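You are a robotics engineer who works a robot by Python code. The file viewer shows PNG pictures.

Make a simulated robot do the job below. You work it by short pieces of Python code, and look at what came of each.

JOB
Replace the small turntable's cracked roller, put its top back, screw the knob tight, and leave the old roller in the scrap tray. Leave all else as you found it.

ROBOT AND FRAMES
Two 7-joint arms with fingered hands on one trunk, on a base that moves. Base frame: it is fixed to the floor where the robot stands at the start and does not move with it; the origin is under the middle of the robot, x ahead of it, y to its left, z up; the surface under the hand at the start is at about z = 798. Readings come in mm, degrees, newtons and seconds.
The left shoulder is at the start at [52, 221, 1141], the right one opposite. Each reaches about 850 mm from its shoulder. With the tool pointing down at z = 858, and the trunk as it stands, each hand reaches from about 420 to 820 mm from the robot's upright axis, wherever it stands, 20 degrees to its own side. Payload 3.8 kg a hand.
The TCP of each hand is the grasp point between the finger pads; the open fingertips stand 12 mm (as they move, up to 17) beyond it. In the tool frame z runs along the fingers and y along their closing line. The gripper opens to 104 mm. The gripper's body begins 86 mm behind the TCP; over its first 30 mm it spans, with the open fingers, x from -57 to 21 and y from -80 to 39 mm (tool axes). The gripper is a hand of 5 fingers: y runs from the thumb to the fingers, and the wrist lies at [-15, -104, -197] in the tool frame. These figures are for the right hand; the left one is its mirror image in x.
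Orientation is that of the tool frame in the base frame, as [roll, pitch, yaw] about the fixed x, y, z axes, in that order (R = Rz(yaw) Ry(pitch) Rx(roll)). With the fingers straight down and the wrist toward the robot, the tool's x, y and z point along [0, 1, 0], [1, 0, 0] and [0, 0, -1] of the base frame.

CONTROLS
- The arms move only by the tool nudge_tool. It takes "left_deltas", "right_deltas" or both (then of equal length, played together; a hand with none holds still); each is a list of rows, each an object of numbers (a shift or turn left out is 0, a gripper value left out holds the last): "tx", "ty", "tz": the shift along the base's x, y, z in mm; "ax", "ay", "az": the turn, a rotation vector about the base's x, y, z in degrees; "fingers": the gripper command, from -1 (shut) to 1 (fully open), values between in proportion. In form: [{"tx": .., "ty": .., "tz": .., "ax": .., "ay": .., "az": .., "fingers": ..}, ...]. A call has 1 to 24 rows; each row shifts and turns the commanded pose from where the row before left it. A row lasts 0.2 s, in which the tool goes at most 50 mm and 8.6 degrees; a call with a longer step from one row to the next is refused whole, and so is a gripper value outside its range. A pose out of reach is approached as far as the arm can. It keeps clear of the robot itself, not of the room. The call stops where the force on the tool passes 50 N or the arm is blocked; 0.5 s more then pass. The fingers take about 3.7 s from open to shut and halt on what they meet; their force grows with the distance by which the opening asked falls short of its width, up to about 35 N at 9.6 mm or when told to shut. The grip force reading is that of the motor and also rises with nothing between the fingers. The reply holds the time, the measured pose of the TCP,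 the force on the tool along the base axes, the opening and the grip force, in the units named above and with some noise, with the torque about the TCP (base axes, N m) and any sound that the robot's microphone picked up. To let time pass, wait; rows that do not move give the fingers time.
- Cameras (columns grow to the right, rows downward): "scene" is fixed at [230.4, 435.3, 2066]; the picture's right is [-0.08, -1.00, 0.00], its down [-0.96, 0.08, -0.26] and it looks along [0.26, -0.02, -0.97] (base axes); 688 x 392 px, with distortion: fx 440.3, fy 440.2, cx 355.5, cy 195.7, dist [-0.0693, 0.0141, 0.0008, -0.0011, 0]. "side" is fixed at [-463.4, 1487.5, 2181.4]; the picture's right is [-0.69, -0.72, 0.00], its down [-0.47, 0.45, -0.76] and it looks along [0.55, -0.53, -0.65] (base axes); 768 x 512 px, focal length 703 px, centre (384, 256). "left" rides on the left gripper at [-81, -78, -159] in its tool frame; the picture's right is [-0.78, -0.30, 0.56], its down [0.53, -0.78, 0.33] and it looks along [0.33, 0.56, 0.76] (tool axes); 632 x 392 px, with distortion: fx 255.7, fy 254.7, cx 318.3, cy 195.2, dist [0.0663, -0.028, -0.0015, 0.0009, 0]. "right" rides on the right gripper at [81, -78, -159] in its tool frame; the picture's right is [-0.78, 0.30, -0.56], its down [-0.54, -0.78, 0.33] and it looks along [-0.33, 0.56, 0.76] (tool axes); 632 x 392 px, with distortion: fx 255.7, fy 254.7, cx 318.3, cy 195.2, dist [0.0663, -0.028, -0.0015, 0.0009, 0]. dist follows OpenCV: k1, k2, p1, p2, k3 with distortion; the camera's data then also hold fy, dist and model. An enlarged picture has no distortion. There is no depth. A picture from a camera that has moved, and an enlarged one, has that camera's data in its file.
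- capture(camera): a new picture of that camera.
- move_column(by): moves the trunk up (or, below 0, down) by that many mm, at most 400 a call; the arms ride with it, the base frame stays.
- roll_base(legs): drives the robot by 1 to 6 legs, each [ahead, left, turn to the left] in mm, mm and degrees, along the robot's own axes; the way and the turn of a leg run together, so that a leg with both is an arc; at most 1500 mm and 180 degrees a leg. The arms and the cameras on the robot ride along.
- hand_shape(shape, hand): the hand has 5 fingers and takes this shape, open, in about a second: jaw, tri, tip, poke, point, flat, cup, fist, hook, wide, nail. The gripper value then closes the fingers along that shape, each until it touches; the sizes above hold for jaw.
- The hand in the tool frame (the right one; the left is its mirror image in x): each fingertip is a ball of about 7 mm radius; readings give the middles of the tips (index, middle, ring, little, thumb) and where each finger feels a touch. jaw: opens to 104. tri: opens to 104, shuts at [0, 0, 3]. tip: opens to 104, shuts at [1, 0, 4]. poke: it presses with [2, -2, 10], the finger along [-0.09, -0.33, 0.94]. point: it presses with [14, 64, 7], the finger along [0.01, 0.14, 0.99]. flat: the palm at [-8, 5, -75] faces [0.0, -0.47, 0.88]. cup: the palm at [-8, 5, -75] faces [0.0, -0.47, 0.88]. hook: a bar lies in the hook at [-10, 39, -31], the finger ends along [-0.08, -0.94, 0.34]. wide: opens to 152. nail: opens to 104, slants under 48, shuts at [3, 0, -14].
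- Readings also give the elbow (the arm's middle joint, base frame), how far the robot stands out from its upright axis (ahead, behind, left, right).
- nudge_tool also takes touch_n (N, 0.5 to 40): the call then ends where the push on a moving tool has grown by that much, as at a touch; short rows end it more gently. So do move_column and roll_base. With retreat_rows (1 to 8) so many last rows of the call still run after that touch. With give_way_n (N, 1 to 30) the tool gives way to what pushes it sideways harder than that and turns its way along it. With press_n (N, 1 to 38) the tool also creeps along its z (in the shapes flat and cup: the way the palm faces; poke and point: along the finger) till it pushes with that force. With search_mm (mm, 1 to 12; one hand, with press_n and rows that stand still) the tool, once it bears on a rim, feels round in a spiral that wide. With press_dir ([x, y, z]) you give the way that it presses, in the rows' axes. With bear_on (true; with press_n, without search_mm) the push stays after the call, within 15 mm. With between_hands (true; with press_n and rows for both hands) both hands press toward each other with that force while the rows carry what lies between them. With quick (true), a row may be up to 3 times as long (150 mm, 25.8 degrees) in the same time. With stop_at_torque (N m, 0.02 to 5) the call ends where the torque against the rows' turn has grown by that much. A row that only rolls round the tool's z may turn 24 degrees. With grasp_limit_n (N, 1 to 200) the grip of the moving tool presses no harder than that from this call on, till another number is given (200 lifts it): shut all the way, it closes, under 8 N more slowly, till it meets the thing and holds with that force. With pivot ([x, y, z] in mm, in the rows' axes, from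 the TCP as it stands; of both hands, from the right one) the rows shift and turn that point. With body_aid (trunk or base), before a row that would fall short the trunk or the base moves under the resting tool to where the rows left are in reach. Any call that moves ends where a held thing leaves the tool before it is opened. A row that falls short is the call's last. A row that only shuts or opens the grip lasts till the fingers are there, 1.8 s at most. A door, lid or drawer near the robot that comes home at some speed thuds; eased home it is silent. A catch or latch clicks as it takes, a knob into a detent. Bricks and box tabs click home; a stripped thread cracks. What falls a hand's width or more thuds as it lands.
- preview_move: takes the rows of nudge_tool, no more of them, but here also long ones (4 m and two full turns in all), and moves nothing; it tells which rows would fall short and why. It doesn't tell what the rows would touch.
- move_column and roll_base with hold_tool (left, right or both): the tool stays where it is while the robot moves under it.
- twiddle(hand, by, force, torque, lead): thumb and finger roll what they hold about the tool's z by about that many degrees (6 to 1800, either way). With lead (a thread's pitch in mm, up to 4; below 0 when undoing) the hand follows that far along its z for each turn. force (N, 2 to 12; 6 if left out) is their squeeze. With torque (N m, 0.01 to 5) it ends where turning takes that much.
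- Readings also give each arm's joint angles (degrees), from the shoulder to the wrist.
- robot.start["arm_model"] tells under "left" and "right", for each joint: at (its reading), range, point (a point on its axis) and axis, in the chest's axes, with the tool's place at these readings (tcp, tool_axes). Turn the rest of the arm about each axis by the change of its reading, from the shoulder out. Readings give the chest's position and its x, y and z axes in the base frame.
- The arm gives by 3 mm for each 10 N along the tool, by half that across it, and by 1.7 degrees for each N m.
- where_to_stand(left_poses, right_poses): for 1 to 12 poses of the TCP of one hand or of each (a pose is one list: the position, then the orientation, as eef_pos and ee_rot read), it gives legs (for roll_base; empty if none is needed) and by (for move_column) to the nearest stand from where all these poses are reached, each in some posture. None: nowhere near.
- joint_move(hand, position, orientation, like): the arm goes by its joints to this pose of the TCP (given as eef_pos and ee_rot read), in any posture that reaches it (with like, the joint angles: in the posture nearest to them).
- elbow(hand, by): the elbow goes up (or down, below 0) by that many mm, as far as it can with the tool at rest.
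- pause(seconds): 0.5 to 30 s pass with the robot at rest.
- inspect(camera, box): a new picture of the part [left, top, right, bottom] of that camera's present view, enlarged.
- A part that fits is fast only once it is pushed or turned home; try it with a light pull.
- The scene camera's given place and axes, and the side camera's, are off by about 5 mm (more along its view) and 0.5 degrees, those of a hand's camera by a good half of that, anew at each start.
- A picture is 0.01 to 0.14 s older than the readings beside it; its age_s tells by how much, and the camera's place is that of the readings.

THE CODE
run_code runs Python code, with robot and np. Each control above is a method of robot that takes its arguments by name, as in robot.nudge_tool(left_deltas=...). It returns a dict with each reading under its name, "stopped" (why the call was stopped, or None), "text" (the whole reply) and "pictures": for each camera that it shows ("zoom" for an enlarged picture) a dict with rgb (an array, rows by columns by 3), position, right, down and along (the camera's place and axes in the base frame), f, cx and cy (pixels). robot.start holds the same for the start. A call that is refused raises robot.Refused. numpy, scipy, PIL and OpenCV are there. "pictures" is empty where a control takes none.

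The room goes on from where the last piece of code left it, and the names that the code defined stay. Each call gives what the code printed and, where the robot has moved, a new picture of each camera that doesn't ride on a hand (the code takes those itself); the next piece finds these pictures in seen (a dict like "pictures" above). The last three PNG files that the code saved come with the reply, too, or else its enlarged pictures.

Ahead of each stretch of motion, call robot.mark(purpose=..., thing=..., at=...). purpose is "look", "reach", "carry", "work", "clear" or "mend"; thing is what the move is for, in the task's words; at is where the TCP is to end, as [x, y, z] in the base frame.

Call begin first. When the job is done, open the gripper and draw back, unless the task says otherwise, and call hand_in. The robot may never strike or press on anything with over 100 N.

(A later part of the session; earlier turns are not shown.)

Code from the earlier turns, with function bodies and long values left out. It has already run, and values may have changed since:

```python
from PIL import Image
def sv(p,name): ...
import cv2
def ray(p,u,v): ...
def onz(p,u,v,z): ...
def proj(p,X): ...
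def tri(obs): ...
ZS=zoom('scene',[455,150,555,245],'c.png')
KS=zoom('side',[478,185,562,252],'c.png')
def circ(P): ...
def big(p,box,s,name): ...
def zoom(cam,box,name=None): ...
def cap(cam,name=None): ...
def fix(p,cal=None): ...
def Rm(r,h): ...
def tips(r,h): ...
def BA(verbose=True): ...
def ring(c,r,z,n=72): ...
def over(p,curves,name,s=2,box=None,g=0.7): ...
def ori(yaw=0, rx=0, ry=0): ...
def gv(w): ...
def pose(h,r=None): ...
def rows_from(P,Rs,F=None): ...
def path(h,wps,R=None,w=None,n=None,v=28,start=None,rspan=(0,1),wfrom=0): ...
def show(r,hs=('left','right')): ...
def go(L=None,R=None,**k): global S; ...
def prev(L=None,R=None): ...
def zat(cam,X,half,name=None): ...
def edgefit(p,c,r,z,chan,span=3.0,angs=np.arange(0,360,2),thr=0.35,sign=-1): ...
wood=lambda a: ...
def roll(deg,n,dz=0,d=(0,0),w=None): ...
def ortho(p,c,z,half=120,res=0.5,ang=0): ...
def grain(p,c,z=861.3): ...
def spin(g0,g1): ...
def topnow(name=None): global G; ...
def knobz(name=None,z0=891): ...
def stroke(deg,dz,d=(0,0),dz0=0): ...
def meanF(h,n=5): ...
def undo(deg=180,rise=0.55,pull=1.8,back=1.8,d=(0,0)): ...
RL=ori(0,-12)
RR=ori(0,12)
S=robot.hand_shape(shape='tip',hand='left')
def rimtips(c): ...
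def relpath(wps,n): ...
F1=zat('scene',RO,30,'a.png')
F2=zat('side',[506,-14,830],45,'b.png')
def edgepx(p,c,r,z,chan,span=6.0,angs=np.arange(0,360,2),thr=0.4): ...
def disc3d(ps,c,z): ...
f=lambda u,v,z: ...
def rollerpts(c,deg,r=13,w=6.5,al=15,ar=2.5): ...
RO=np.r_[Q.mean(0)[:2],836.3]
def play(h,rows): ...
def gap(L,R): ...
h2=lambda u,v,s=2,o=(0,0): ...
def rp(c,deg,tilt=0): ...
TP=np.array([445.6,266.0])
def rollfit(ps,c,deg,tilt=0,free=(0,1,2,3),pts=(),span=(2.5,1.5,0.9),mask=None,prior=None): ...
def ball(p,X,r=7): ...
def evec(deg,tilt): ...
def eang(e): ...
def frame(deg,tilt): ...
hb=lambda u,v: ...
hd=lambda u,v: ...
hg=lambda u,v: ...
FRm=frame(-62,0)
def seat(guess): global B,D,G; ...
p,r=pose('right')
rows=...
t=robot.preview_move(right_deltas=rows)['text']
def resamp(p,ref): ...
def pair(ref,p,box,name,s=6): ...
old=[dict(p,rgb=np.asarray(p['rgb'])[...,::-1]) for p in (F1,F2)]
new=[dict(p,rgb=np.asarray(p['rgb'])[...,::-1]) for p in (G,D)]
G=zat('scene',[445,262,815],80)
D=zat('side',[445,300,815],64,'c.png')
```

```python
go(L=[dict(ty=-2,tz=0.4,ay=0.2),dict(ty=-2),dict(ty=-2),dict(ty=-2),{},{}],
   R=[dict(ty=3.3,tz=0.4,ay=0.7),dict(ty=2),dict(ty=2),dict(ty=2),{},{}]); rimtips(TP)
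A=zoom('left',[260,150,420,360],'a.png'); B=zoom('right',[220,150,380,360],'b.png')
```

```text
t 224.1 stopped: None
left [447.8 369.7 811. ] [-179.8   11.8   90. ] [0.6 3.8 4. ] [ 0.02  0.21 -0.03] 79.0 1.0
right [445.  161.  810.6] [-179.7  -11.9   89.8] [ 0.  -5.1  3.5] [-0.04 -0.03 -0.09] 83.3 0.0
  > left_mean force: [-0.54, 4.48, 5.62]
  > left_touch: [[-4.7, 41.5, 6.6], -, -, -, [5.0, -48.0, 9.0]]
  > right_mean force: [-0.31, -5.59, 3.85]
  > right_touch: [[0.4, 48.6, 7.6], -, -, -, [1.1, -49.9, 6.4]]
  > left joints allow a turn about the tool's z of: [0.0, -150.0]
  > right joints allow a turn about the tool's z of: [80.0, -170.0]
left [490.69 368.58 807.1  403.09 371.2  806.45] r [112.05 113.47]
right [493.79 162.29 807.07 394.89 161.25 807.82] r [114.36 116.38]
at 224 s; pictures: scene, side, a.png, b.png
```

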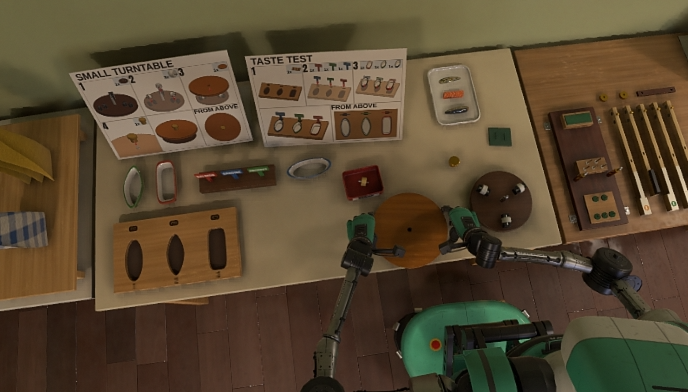

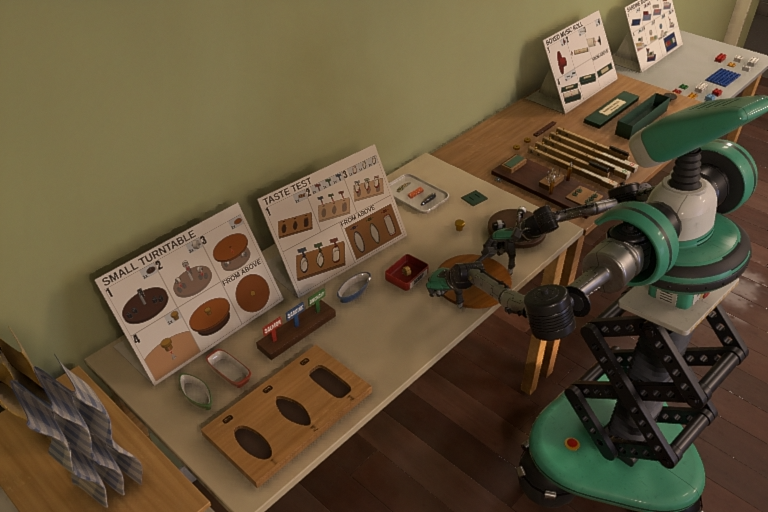

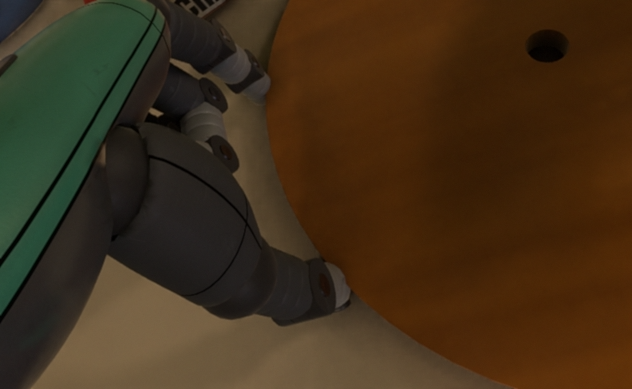

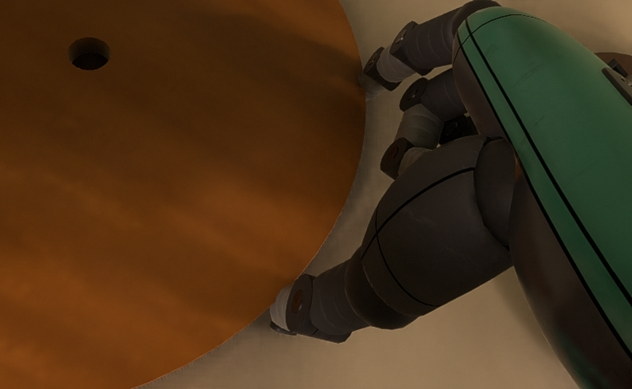

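```python
go(L=[dict(ty=-2,tz=0.3),dict(ty=-2,tz=0.3)],R=[dict(ty=2,tz=0.2),dict(ty=2,tz=0.2)])
if S['left_wrist_force'][1]>9:
    robot.mark(purpose='carry',thing='top',at=[507,88,861])
    zs=(2,3,4,4)
    go(L=[dict(tz=z,ty=-0.15) for z in zs],R=[dict(tz=z,ty=0.15) for z in zs]); rimtips(TP)
A=zoom('left',[260,150,420,360],'a.png'); B=zoom('right',[220,150,380,360],'b.png')
D=zat('side',[445,300,815],64,'c.png'); G=zat('scene',[445,262,815],80); Af=cap('left');Bf=cap('right')
dd=disc3d([Af,Bf,G,D],[446,266],822)
```

```text
t 225.0 stopped: None
left [447.  368.4 810.9] [-179.6   11.6   90.4] [-0.7  8.9  2.6] [0.04 0.04 0.1 ] 78.9 2.0
right [444.3 163.7 810.2] [-179.6  -11.7   89.6] [ -1.  -11.4   2.9] [-0.07 -0.08 -0.08] 83.7 0.1
  > left_touch: [[-1.0, 43.5, 5.3], -, -, -, [2.2, -44.2, 5.9]]
  > right_touch: [[1.0, 48.8, 6.5], -, -, -, [2.1, -47.8, 4.4]]
  > left joints allow a turn about the tool's z of: [0.0, -150.0]
  > right joints allow a turn about the tool's z of: [50.0, -170.0]
disc centre [448.17 266.07 812.05] rise over 110 mm in x,y [-2.02  0.02] res 0.2458594010187909
at 225 s; pictures: scene, side, a.png, b.png, c.png
```

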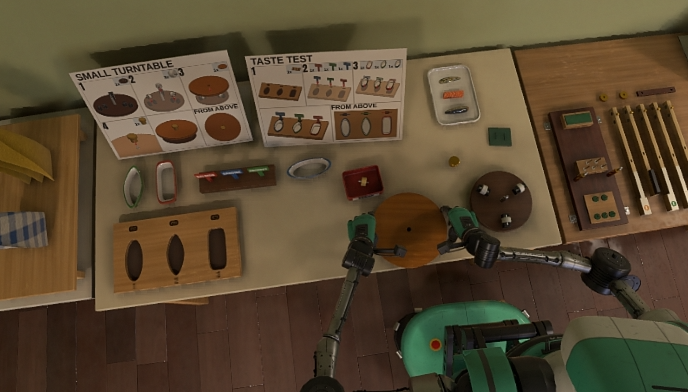

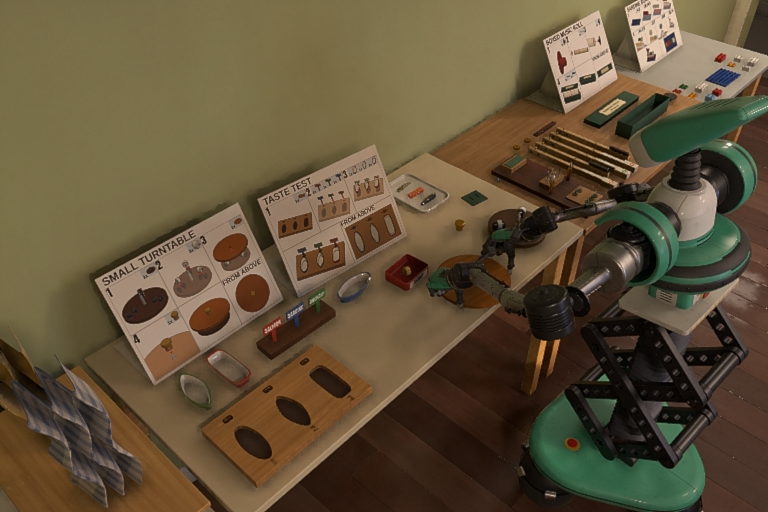

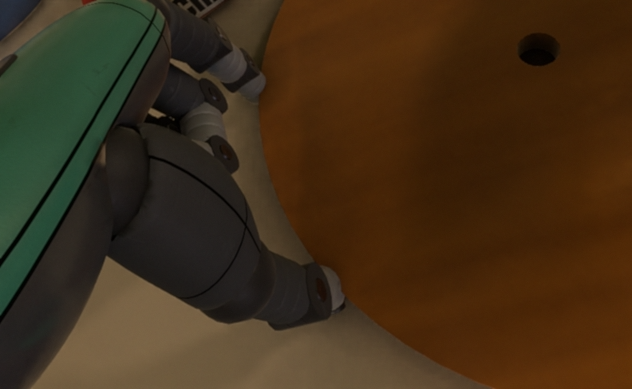

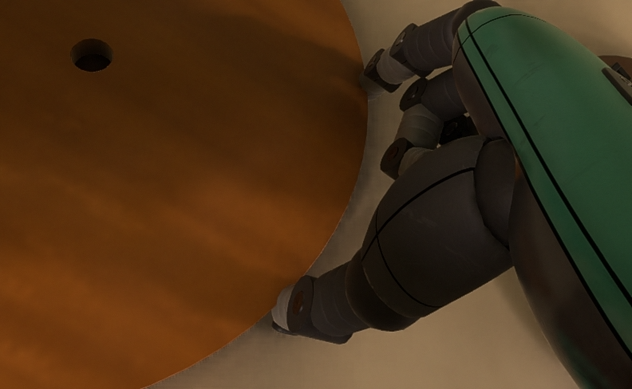

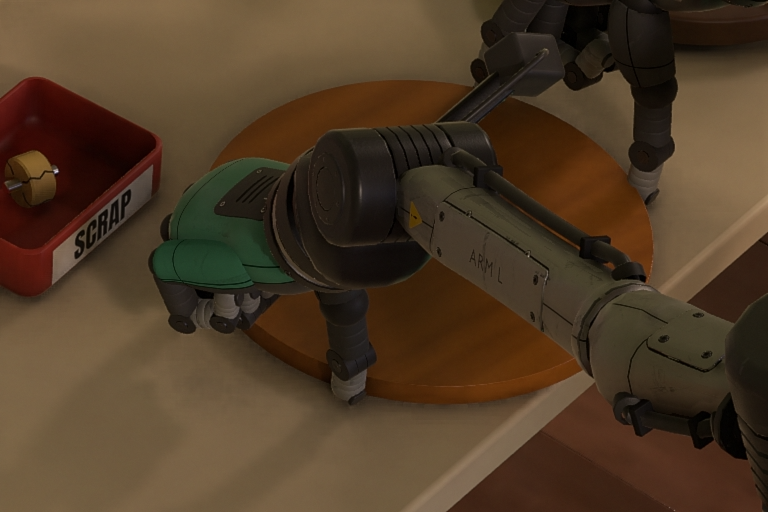

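```python
robot.mark(purpose='carry',thing='top',at=[507,88,861])
zs=((0.3,1.2),(2,0.3),(3,0),(5,0),(5,0))
go(L=[dict(tz=z,ty=-y) for z,y in zs],R=[dict(tz=z,ty=y) for z,y in zs]); rimtips(TP)
A=zoom('left',[260,150,420,360],'a.png'); B=zoom('right',[220,150,380,360],'b.png')
D=zat('side',[445,300,815],64,'c.png'); G=zat('scene',[445,262,815],80); Af=cap('left');Bf=cap('right')
dd=disc3d([Af,Bf,G,D],[448,266],825)
```

```text
t 226.5 stopped: None
left [446.7 367.6 824.5] [-179.1   11.4   90.8] [ 1.6 11.4 -1. ] [0.06 0.13 0.21] 82.0 6.7
right [446.6 165.  823.4] [-179.3  -11.4   89.6] [ -0.4 -11.1  -2.1] [-0.03 -0.09 -0.05] 81.0 0.1
  > left_touch: [[-1.1, 47.6, 2.9], -, -, -, [-0.1, -45.0, 3.9]]
  > right_touch: [[4.7, 45.6, 5.1], -, -, -, [6.1, -48.2, 4.1]]
  > left joints allow a turn about the tool's z of: [0.0, -150.0]
  > right joints allow a turn about the tool's z of: [80.0, -170.0]
left [494.3  371.64 819.99 399.52 370.95 822.1 ] r [116.32 114.62]
right [493.85 165.42 818.68 396.28 166.06 821.42] r [111.56 111.45]
disc centre [449.52 268.52 823.29] rise over 110 mm in x,y [-0.93 -0.22] res 0.285316460595908
at 226 s; pictures: scene, side, a.png, b.png, c.png
```

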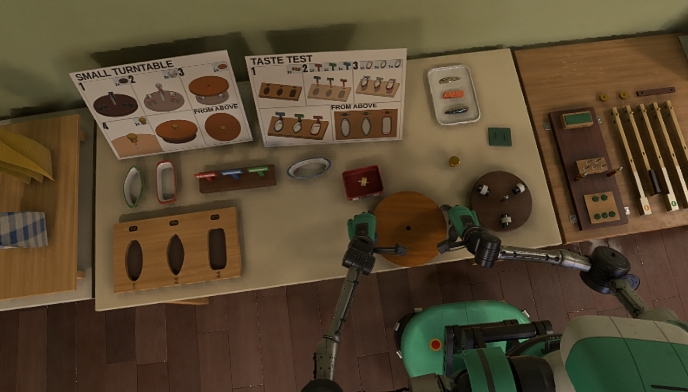

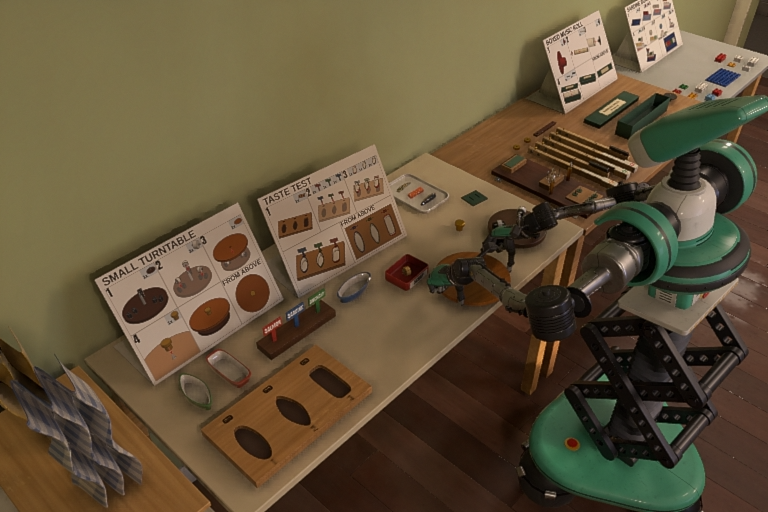

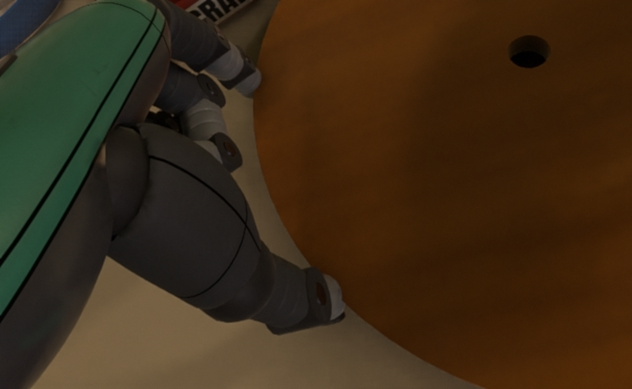

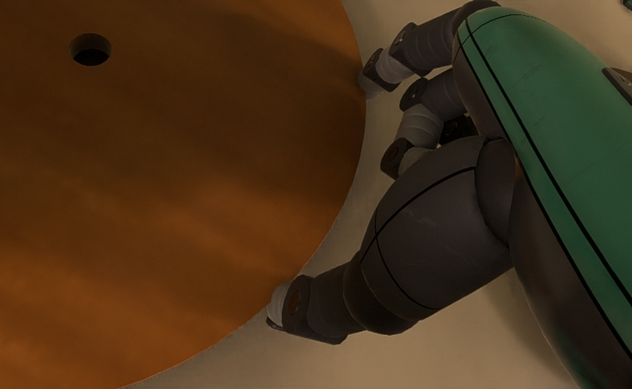

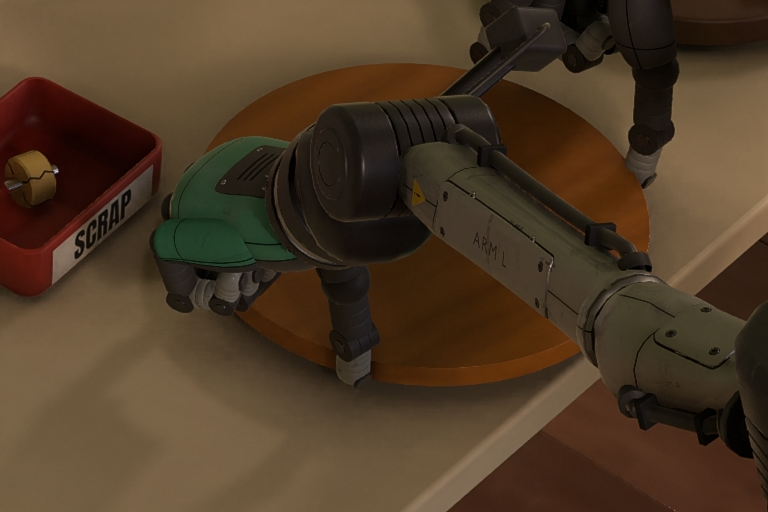

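```python
POST=np.array([506.75,-15.0]); d=POST-dd[:2]
rows=relpath([[d[0]*0.02,d[1]*0.02,32],[d[0]*0.22,d[1]*0.22,70],[d[0]*0.7,d[1]*0.7,80],[d[0],d[1],71]],20)
t=robot.preview_move(left_deltas=rows,right_deltas=rows)['text']; print(t.split('\n')[0])
def hole(z):
    global A,B,G,D
    A=zoom('left',[260,150,520,300]); B=zoom('right',[120,150,380,300]); G=zat('scene',[505,-12,865],80); D=zat('side',[506,-14,865],64); Af=cap('left');Bf=cap('right')
    c=(pose('left')[0]+pose('right')[0])/2
    x=disc3d([Af,Bf,G,D],c[:2]+[2,1],z); x=disc3d([Af,Bf,G,D],x[:2],x[2])
    hs=[zat(cam,x[:3],h) for cam,h in(('left',30),('right',30),('scene',20))]
    Image.fromarray(np.hstack([((np.asarray(p['rgb'])[60:330,p['rgb'].shape[1]//2-150:p['rgb'].shape[1]//2+150]/255.)**0.55*255).astype(np.uint8) for p in hs])).resize((1350,405)).save('a.png')
    Image.fromarray(np.hstack([A['rgb'],B['rgb']])).save('b.png'); sv(D,'c.png')
    return x,hs
if t.startswith('every'):
    go(L=rows,R=rows); dd,hs=hole(894)
```

```text
every row is in reach
t 231.0 stopped: None
left [504.   83.2 894.4] [-179.3   11.4   90.3] [ 0.8  8.7 -1.3] [ 0.05 -0.02  0.03] 78.1 1.0
right [ 502.7 -117.9  895.1] [-179.1  -11.8   89.6] [-0.2 -9.5 -1.6] [-0.02 -0.02 -0.01] 82.7 2.8
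  > left_touch: [[-2.1, 43.7, 5.0], -, -, -, [1.1, -43.8, 3.5]]
  > right_touch: [[1.9, 43.0, 5.6], -, -, -, [-1.5, -43.7, 4.3]]
  > left joints allow a turn about the tool's z of: [220.0, -110.0]
  > right joints allow a turn about the tool's z of: [120.0, -220.0]
disc centre [499.33 -17.58 892.97] rise over 110 mm in x,y [ 1.22 -0.46] res 0.42916143193006917
disc centre [499.53 -17.67 893.04] rise over 110 mm in x,y [ 0.1 -0.2] res 0.3903028763937755
at 231 s; pictures: scene, side, a.png, b.png, c.png
```

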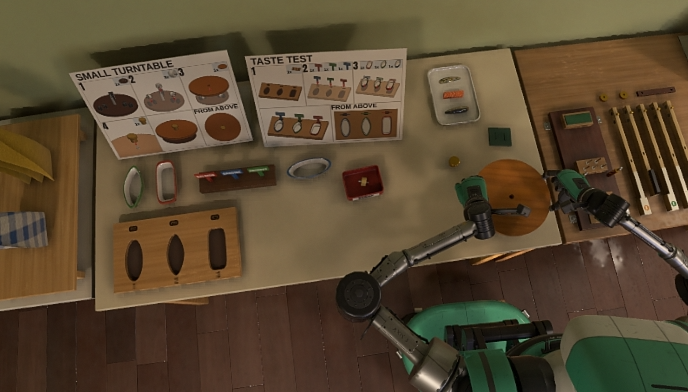

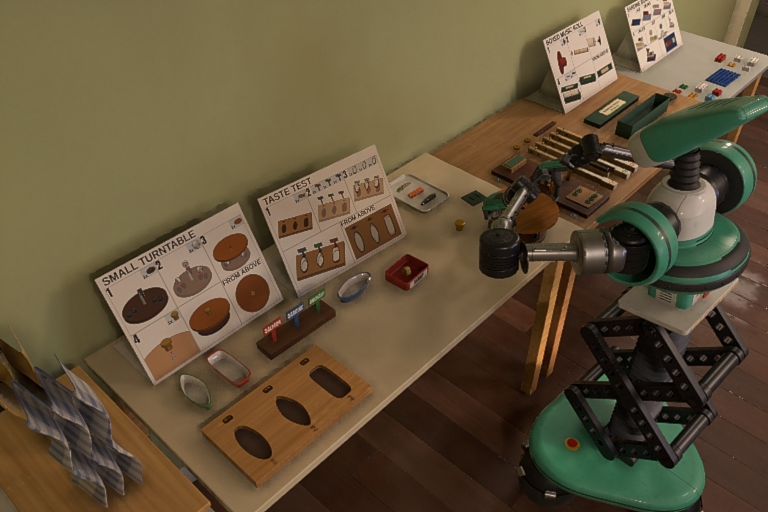

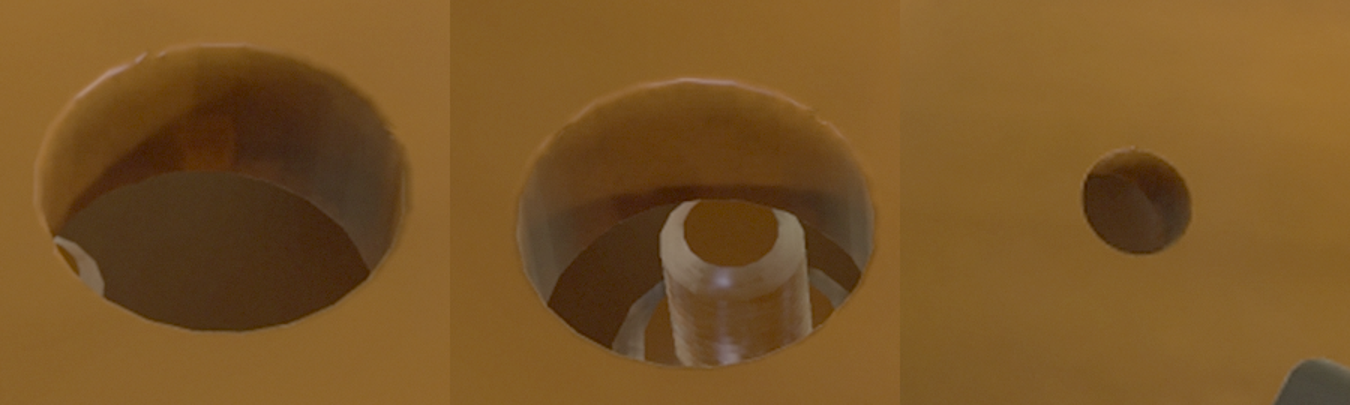

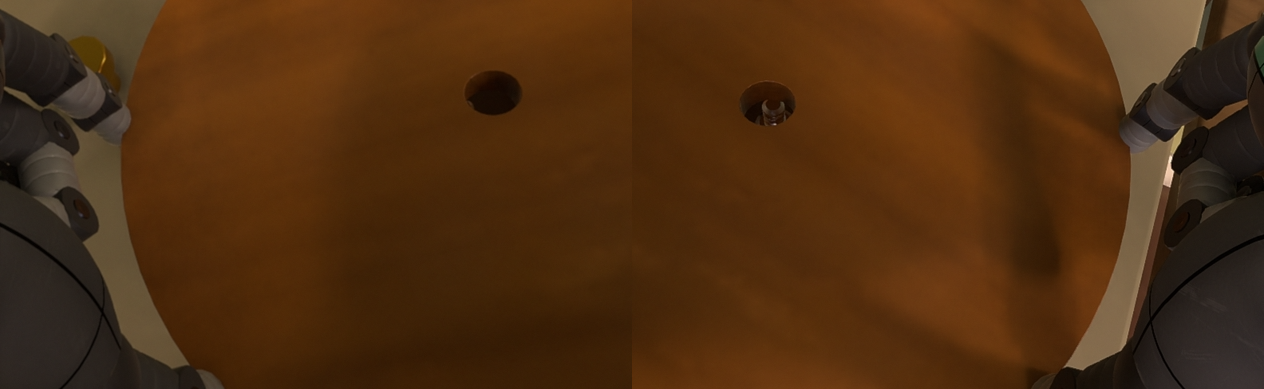

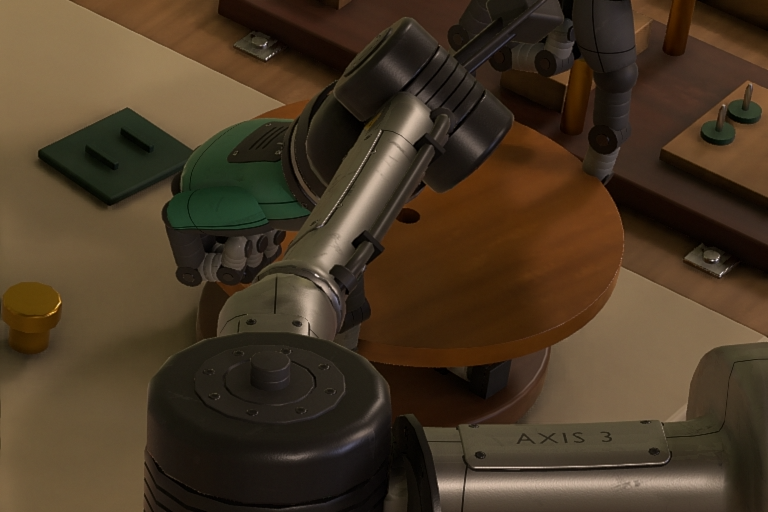

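```python
def hp(i,u,v): p=hs[i]; return fix(p),u/1.5-300*i+p['rgb'].shape[1]//2-150,v/1.5+60
H,e=tri([hp(0,223,188),hp(1,697,223),hp(2,1137,200),(fix(D),407,215)]); print(H,e, onz(*hp(1,731,232),873.8)-onz(*hp(1,697,223),H[2]))
d=POST-(dd[:2]+H[:2])/2; print(d)
ks=(0.3,0.4,0.3)
go(L=[dict(tx=d[0]*k,ty=(d[1]-0.6)*k,tz=-4*k) for k in ks],R=[dict(tx=d[0]*k,ty=(d[1]+0.6)*k,tz=-4*k) for k in ks]); dd,hs=hole(889)
```

```text
[499.98 -18.41 892.2 ] [0.9, 0.5, 0.4, 0.1] [  7.55   4.16 -18.4 ]
[6.99 3.04]
t 232.5 stopped: stopped in row 3 (left hand): the held thing left the tool; the commanded pose is now the measured one
left [512.1  85.6 890.5] [-179.2   11.6   90.9] [ 1.   3.1 -1. ] [0.01 0.04 0.16] 79.0 0.1
right [ 511.6 -114.1  891.6] [-179.   -11.7   88.9] [ 0.1 -3.3 -1.8] [ 0.    0.03 -0.15] 83.7 0.1
  > left_touch: [[-5.1, 45.2, 5.2], -, -, -, -]
  > right_touch: [[5.4, 46.5, 5.5], -, -, -, -]
  > left joints allow a turn about the tool's z of: [220.0, -110.0]
  > right joints allow a turn about the tool's z of: [120.0, -210.0]
  > stopped in row 3 (left hand): the held thing left the tool; the commanded pose is now the measured one
disc centre [504.98 -13.82 877.95] rise over 110 mm in x,y [16.6   0.55] res 0.5422990286997731
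disc centre [502.25 -13.98 875.32] rise over 110 mm in x,y [23.86 -0.79] res 0.33842023998159476
at 232 s; pictures: scene, side, a.png, b.png, c.png
```

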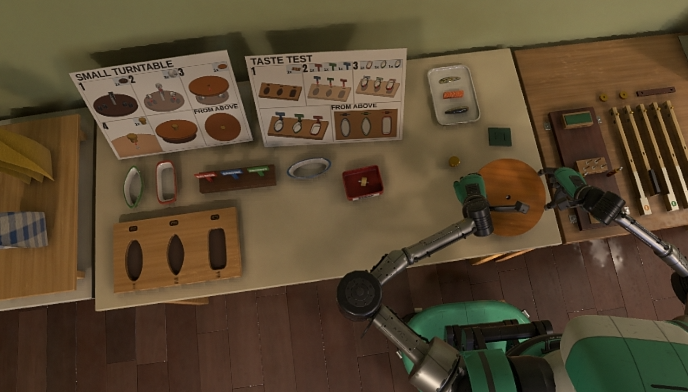

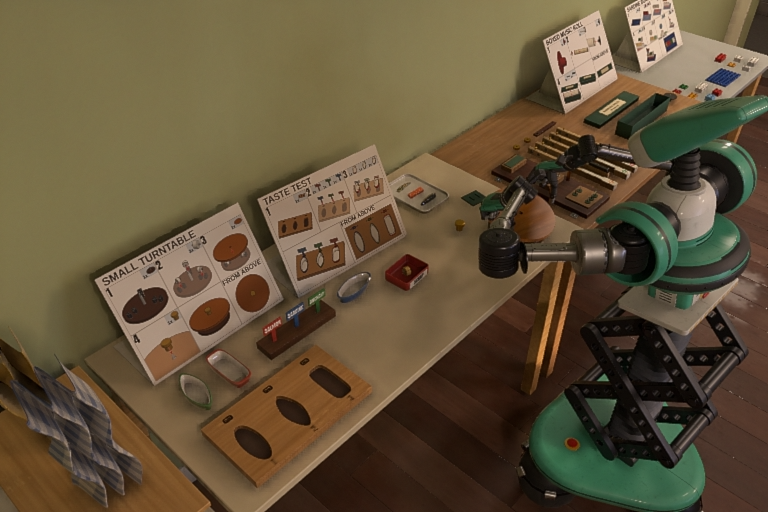

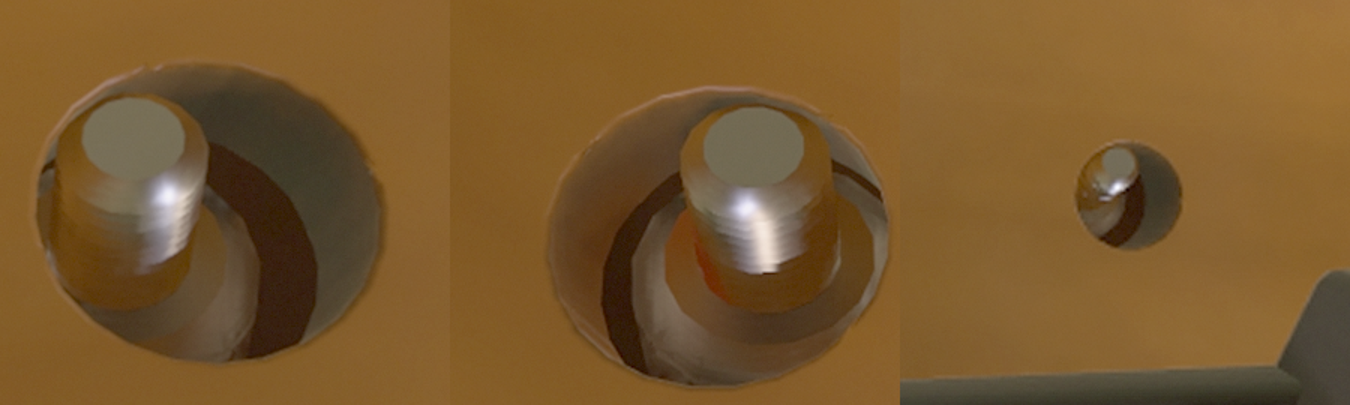

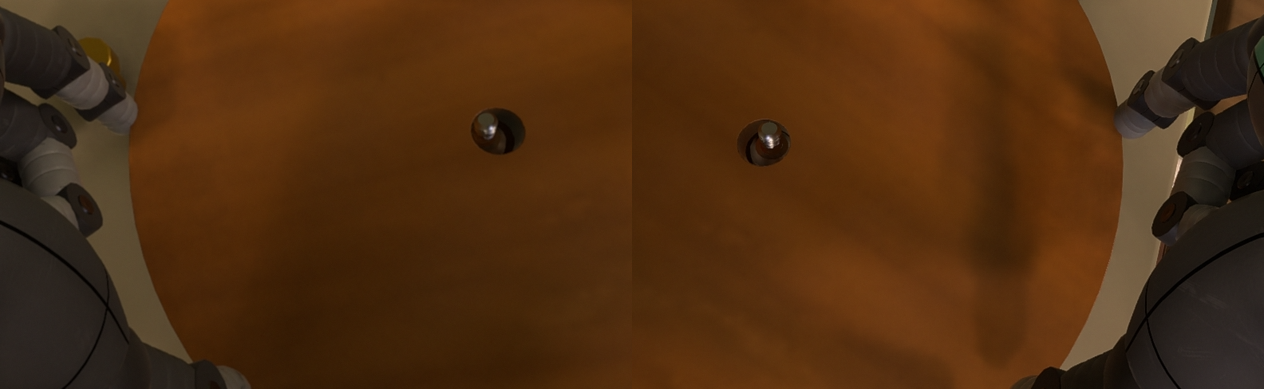

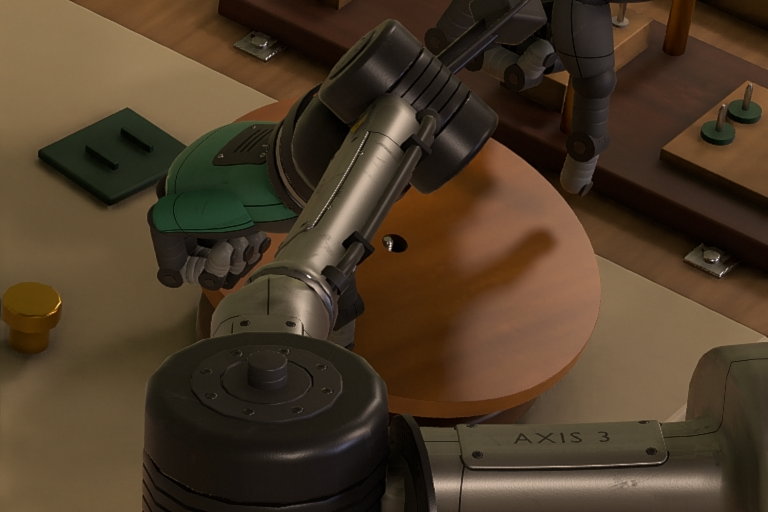

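```python
robot.mark(purpose='mend',thing='top',at=[516,85,872])
ks=np.array([0.08,0.12,0.15,0.17,0.17,0.17,0.14]); kx=np.array([0.3,0.3,0.2,0.1,0.1,0,0])
go(L=[dict(tx=4*a,ty=-0.8*a,tz=-18*k,ay=8*k) for k,a in zip(ks,kx)],R=[dict(tx=4*a,ty=0.8*a,tz=-18.5*k,ay=8*k) for k,a in zip(ks,kx)]); dd,hs=hole(863)
```

```text
t 234.4 stopped: None
left [517.7  83.3 873.1] [-171.1   11.4   92.5] [1.8 4.2 0. ] [0.04 0.03 0.21] 80.2 0.1
right [ 515.7 -114.7  872.9] [-171.   -11.7   87.4] [ 1.6 -2.2 -0.4] [ 0.    0.01 -0.13] 84.0 0.1
  > left_touch: [[-4.4, 45.2, 4.8], -, -, -, -]
  > right_touch: [[5.3, 46.6, 5.3], -, -, -, -]
  > left joints allow a turn about the tool's z of: [200.0, -130.0]
  > right joints allow a turn about the tool's z of: [130.0, -200.0]
disc centre [507.83 -13.24 863.32] rise over 110 mm in x,y [ 1.4  -2.66] res 0.5025134936238373
disc centre [505.55 -13.74 863.53] rise over 110 mm in x,y [ 2.61 -1.97] res 0.38583987992213764
at 234 s; pictures: scene, side, a.png, b.png, c.png
```

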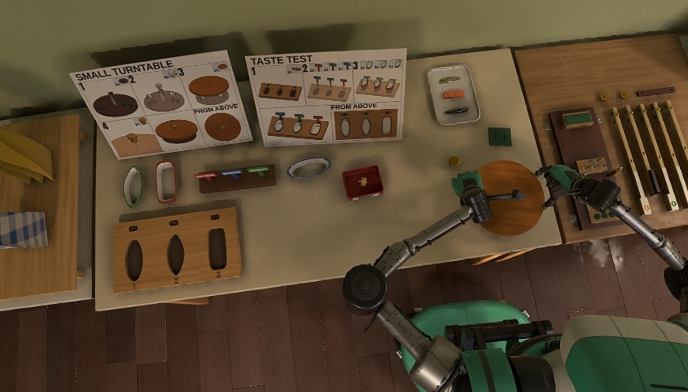

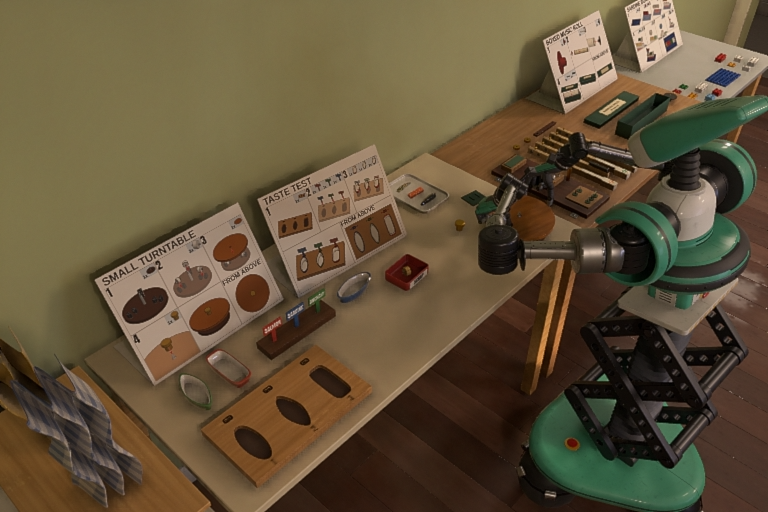

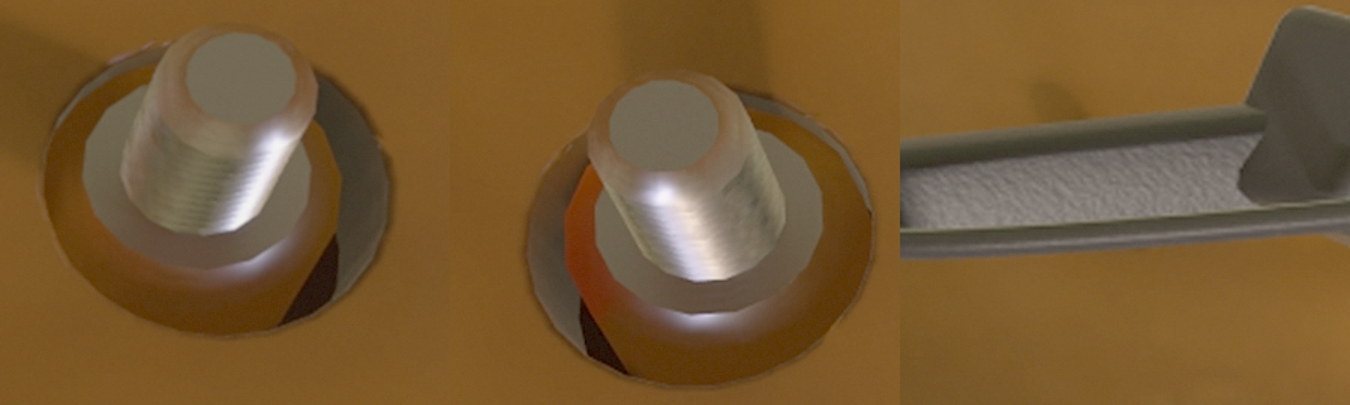

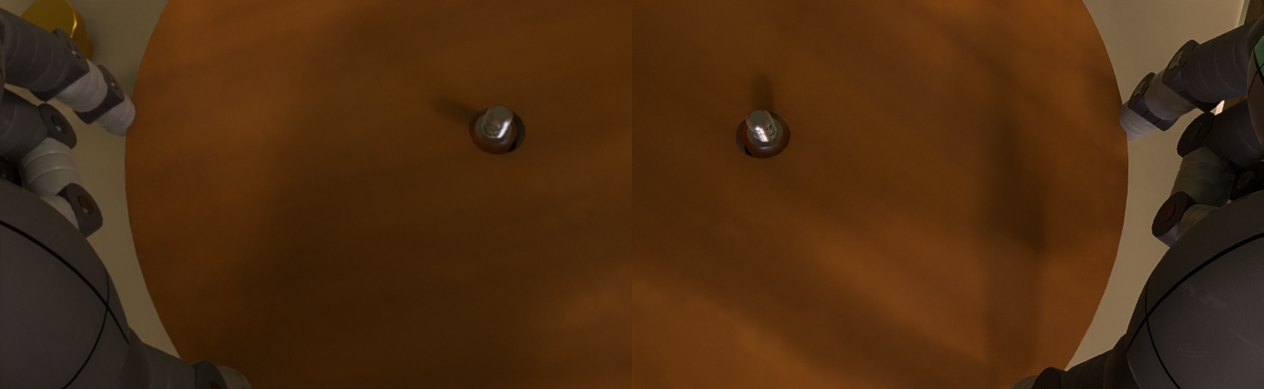

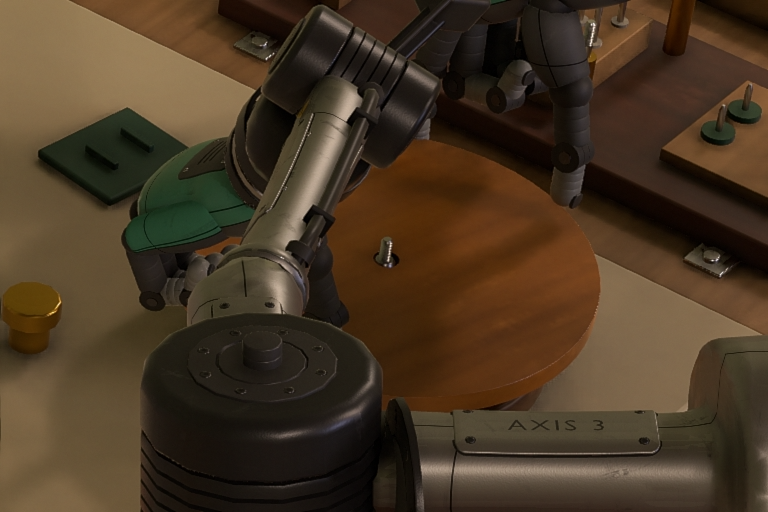

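```python
robot.mark(purpose='clear',thing='top',at=[517,95,880])
go(L=[dict(tz=-1),dict(ty=2.5,tz=-0.3),dict(ty=4),dict(ty=4,tz=2)],R=[dict(tz=-3),dict(ty=-2.5,tz=-1),dict(ty=-4),dict(ty=-4,tz=2)])
KN=np.array([639.1,108.7])
robot.mark(purpose='reach',thing='knob',at=[*KN,826])
Lr=path('left',[[530,100,893],[600,108,888],[*KN,860]],ori(0),w=82,n=8)
Rr=path('right',[[505,-160,900],[460,-255,935]],RR,n=8)
t=robot.preview_move(left_deltas=Lr,right_deltas=Rr)['text']; print(t.split('\n')[0])
go(L=Lr,R=Rr)
S=robot.hand_shape(shape='tri',hand='left')
G=zat('scene',[505,-12,865],80); D=zat('side',[506,-14,865],64,'c.png'); Af=cap('left');Bf=cap('right')
dd=disc3d([Af,Bf,G,D],POST,861.3); dd=disc3d([G,D],POST,861.3); disc3d([ZS,KS],[502.7,-8.7],861.3)
A=zat('left',[*KN,820],70,'a.png'); B=zat('right',[*POST,865],40,'b.png')
```

```text
t 235.7 stopped: None
left [516.2  92.7 875.4] [-171.1   11.7   92.1] [-0.7  0.3 -0.2] [-0.02  0.02  0.03] 77.9 0.1
right [ 514.6 -121.1  870.7] [-171.   -11.6   87.9] [-0.5 -0.5  0. ] [0.01 0.03 0.01] 82.3 0.0
  > left joints allow a turn about the tool's z of: [200.0, -130.0]
  > right joints allow a turn about the tool's z of: [130.0, -200.0]
every row is in reach
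t 237.8 stopped: None
left [637.7 108.2 858.9] [179.8  -0.3  90. ] [-0.6  0.1  0.4] [ 0.06  0.01 -0.02] 81.7 0.1
right [ 459.9 -255.7  935.3] [179.8 -12.   89.8] [-0.8 -0.1  0.7] [ 0.01  0.02 -0.01] 83.7 0.1
  > left joints allow a turn about the tool's z of: [90.0, -90.0]
  > right joints allow a turn about the tool's z of: [130.0, -210.0]
disc centre [505.5  -14.48 861.6 ] rise over 110 mm in x,y [0.56 0.82] res 0.145198139540355
disc centre [505.06 -13.76 859.27] rise over 110 mm in x,y [ 1.82 -3.43] res 0.23990404299080836
disc centre [502.79  -8.67 861.59] rise over 110 mm in x,y [-0.24  0.23] res 0.1124361210694147
at 239 s; pictures: scene, side, c.png, a.png, b.png
```

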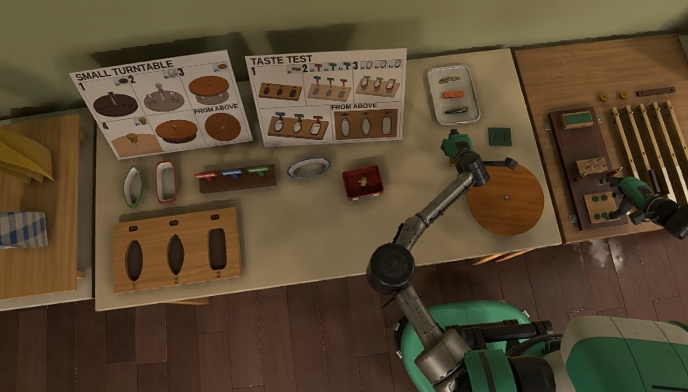

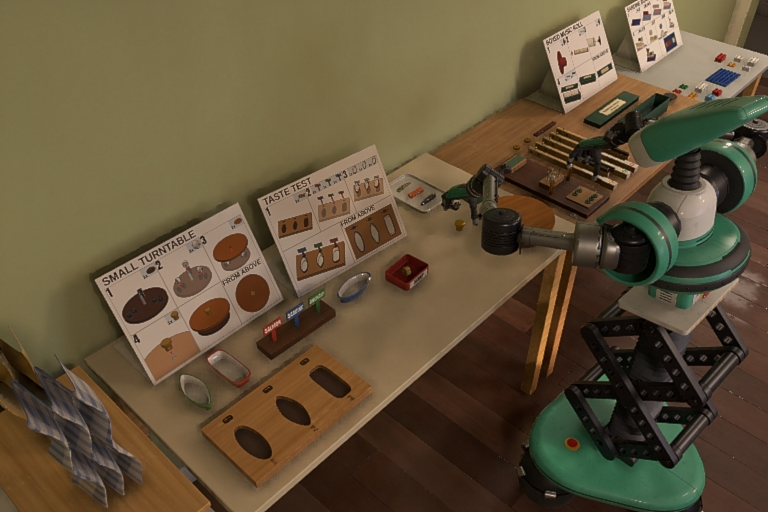

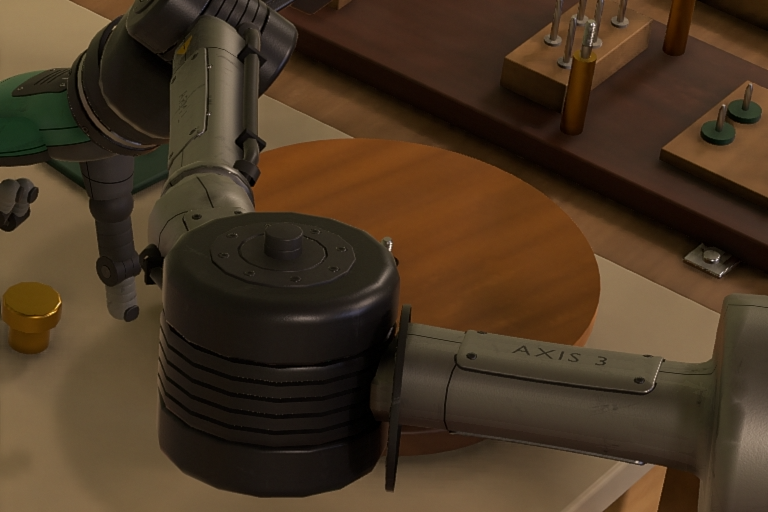

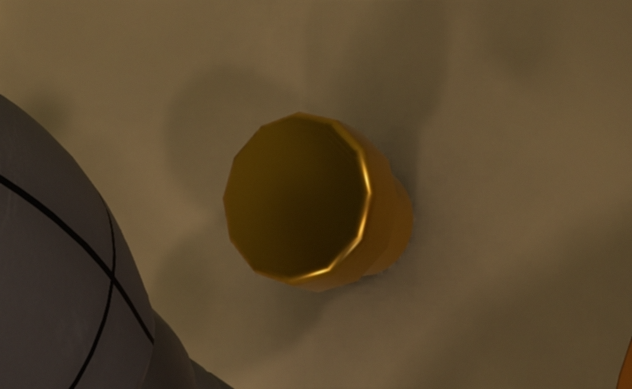

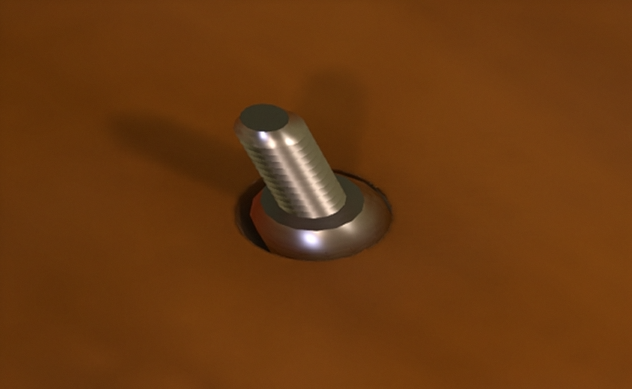

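```python
vs=[(298,112),(335,121),(361,151),(370,193),(358,238),(328,270),(290,281),(254,271),(229,240),(223,200),(234,158),(261,126)]
V=np.array([onz(fix(A),u,v,827) for u,v in vs]); c=circ(V); print(c); c=c[0]
an=np.degrees(np.angle(np.exp(12j*np.arctan2(V[:,1]-c[1],V[:,0]-c[0])).mean())/12); yaw=(an+15+15)%30-15; print(an,yaw)
B_st=B; A_st=zat('left',[*POST,868],30); G_st=zat('scene',[*POST,868],25)
Image.fromarray(np.hstack([A_st['rgb'],G_st['rgb']])).save('b.png')
kc=(c+KN)/2
go(L=path('left',[[kc[0]+0.8,kc[1],842],[kc[0]+0.8,kc[1],826.5]],ori(yaw),w=38,n=10))
A=zat('left',[*KN,815],70,'a.png'); print(S['left_fingertips'])
```

```text
(array([638.57, 109.93]), np.float64(15.587533394463224), np.float64(0.1245717713020394))
3.826393373265997 -11.173606626734
Traceback (most recent call last):
  File "code83", line 5, in <module>
    B_st=B; A_st=zat('left',[*POST,868],30); G_st=zat('scene',[*POST,868],25)
                 ~~~^^^^^^^^^^^^^^^^^^^^^^^
  File "code14", line 8, in zat
    return zoom(cam,[max(0,u-half),max(0,v-hv),min(Wd,u+half),min(H,v+hv)],name)
  File "code11", line 5, in zoom
    r=robot.inspect(camera=cam,box=[int(round(b)) for b in box]); p=r['pictures']['zoom']; p['cam']=cam
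Refused: 633 is not a number from 0 to 632
at 239 s; pictures: none, as the robot has not moved
```

```python
B_st=B; G_st=zat('scene',[*POST,868],25); big(G_st,(280,140,410,250),6,'b.png')
kc=(c+KN)/2
go(L=path('left',[[kc[0]+0.5,kc[1],842],[kc[0]+0.5,kc[1],826.5]],ori(0),w=38,n=10))
A=zat('left',[*KN,815],70,'a.png'); print(S['left_fingertips'])
```

```text
t 241.3 stopped: None
left [637.8 108.2 825.6] [-179.9    0.    89.9] [0.  1.2 0.2] [ 0.   -0.02  0.03] 36.8 0.1
  > left joints allow a turn about the tool's z of: [90.0, -80.0]
[[-8.7, 26.3, 3.5], [9.1, 26.5, 3.8], [24.2, -7.6, -55.0], [36.0, -6.9, -61.4], [-0.1, -27.2, 2.7]]
at 241 s; pictures: scene, side, b.png, a.png
```

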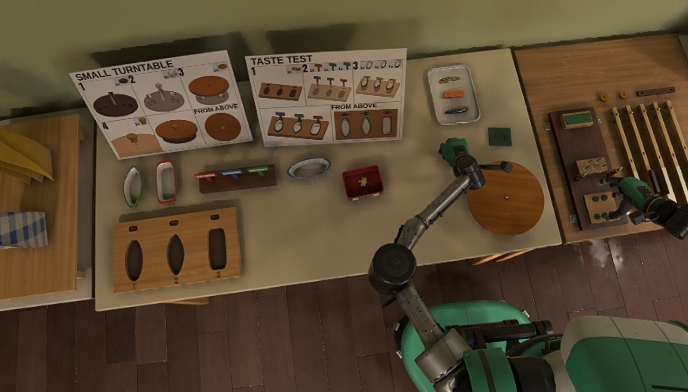

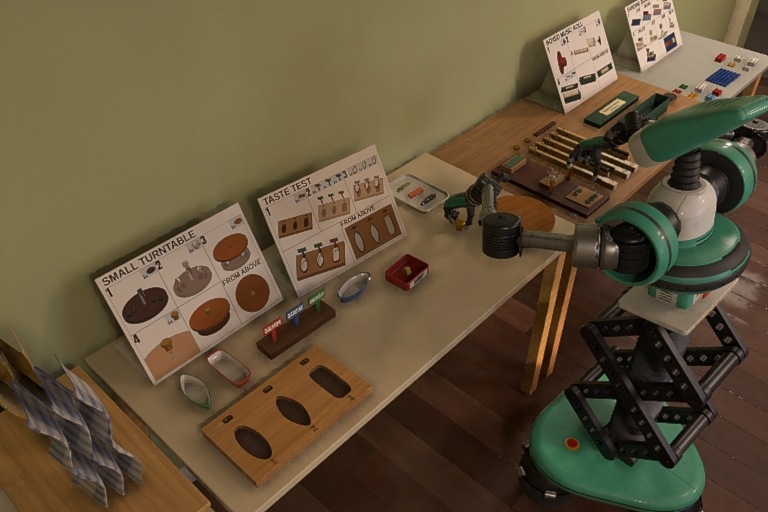

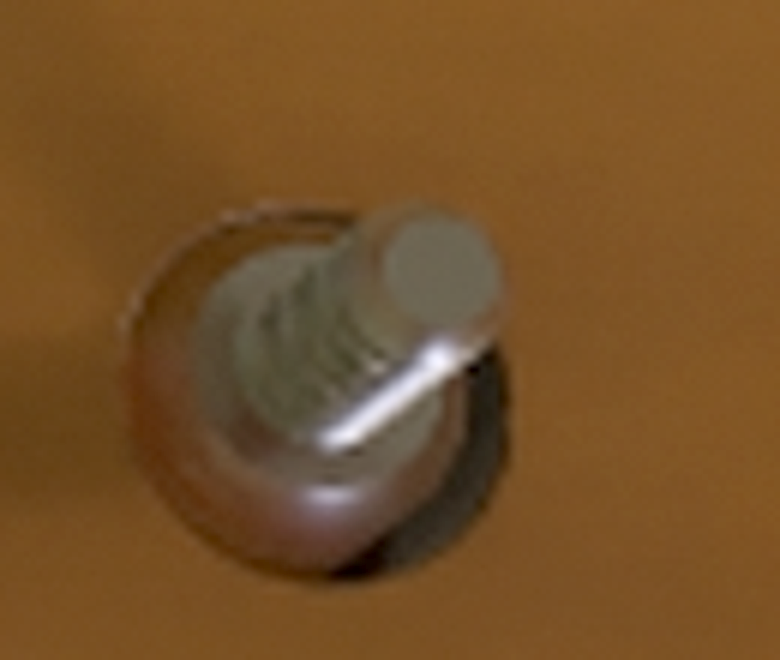

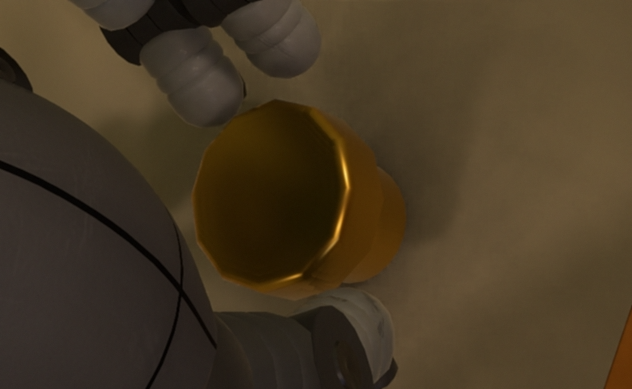

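```python
ST=onz(fix(G_st),*h2(442,265,6,(280,140)),873.6); print(ST,onz(fix(B_st),264,117,873.6),onz(fix(F1),213,293,873.6))
go(L=[dict(tx=1.0,ty=1.5,tz=0.5),dict(fingers=-1),{}],grasp_limit_n=9); print(S['left_fingertips'])
LBOX=[268,208,408,295]
A=zoom('left',LBOX,'a.png'); A_k0=A; S_k0=S
if 20<S['left_grip_width']<30:
    robot.mark(purpose='carry',thing='knob',at=[ST[0],ST[1],894])
    p,r=pose('left')
    go(L=path('left',[p+[-1,-1,40],p+[-35,-32,82],[535,12,916],[ST[0]+0.5,ST[1]+0.5,909]],ori(4),n=12))
    A=zoom('left',LBOX,'b.png'); B=zat('right',[*POST,880],55,'c.png')
```

```text
[507.07 -15.38 873.6 ] [508.21 -11.67 873.6 ] [506.95 -15.21 873.6 ]
t 243.2 stopped: None
left [640.3 110.6 827.2] [-179.9    0.    89.9] [0.1 0.  0.4] [ 0.   -0.02  0.01] 23.8 9.6
  > left_mean force: [-0.01, -0.05, 0.05]
  > left_touch: [[-6.4, 14.0, 4.9], [5.4, 14.3, 4.3], -, -, [-0.2, -16.2, 2.7]]
  > right_mean force: [-0.09, 0.02, 0.12]
  > left joints allow a turn about the tool's z of: [90.0, -80.0]
[[-8.6, 17.8, 3.6], [9.4, 18.1, 4.2], [24.6, -7.4, -61.5], [36.3, -7.7, -68.2], [0.4, -21.7, 2.9]]
t 246.0 stopped: None
left [508.8 -14.7 908.5] [-179.8    0.1   94.2] [ 0.3  0.2 -1.3] [-0.01  0.01  0.  ] 23.8 8.7
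  > left_touch: [[-8.3, 14.7, 4.8], [6.2, 14.0, 3.9], -, -, [-0.3, -15.6, 3.4]]
  > left joints allow a turn about the tool's z of: [210.0, -120.0]
at 246 s; pictures: scene, side, a.png, b.png, c.png
```

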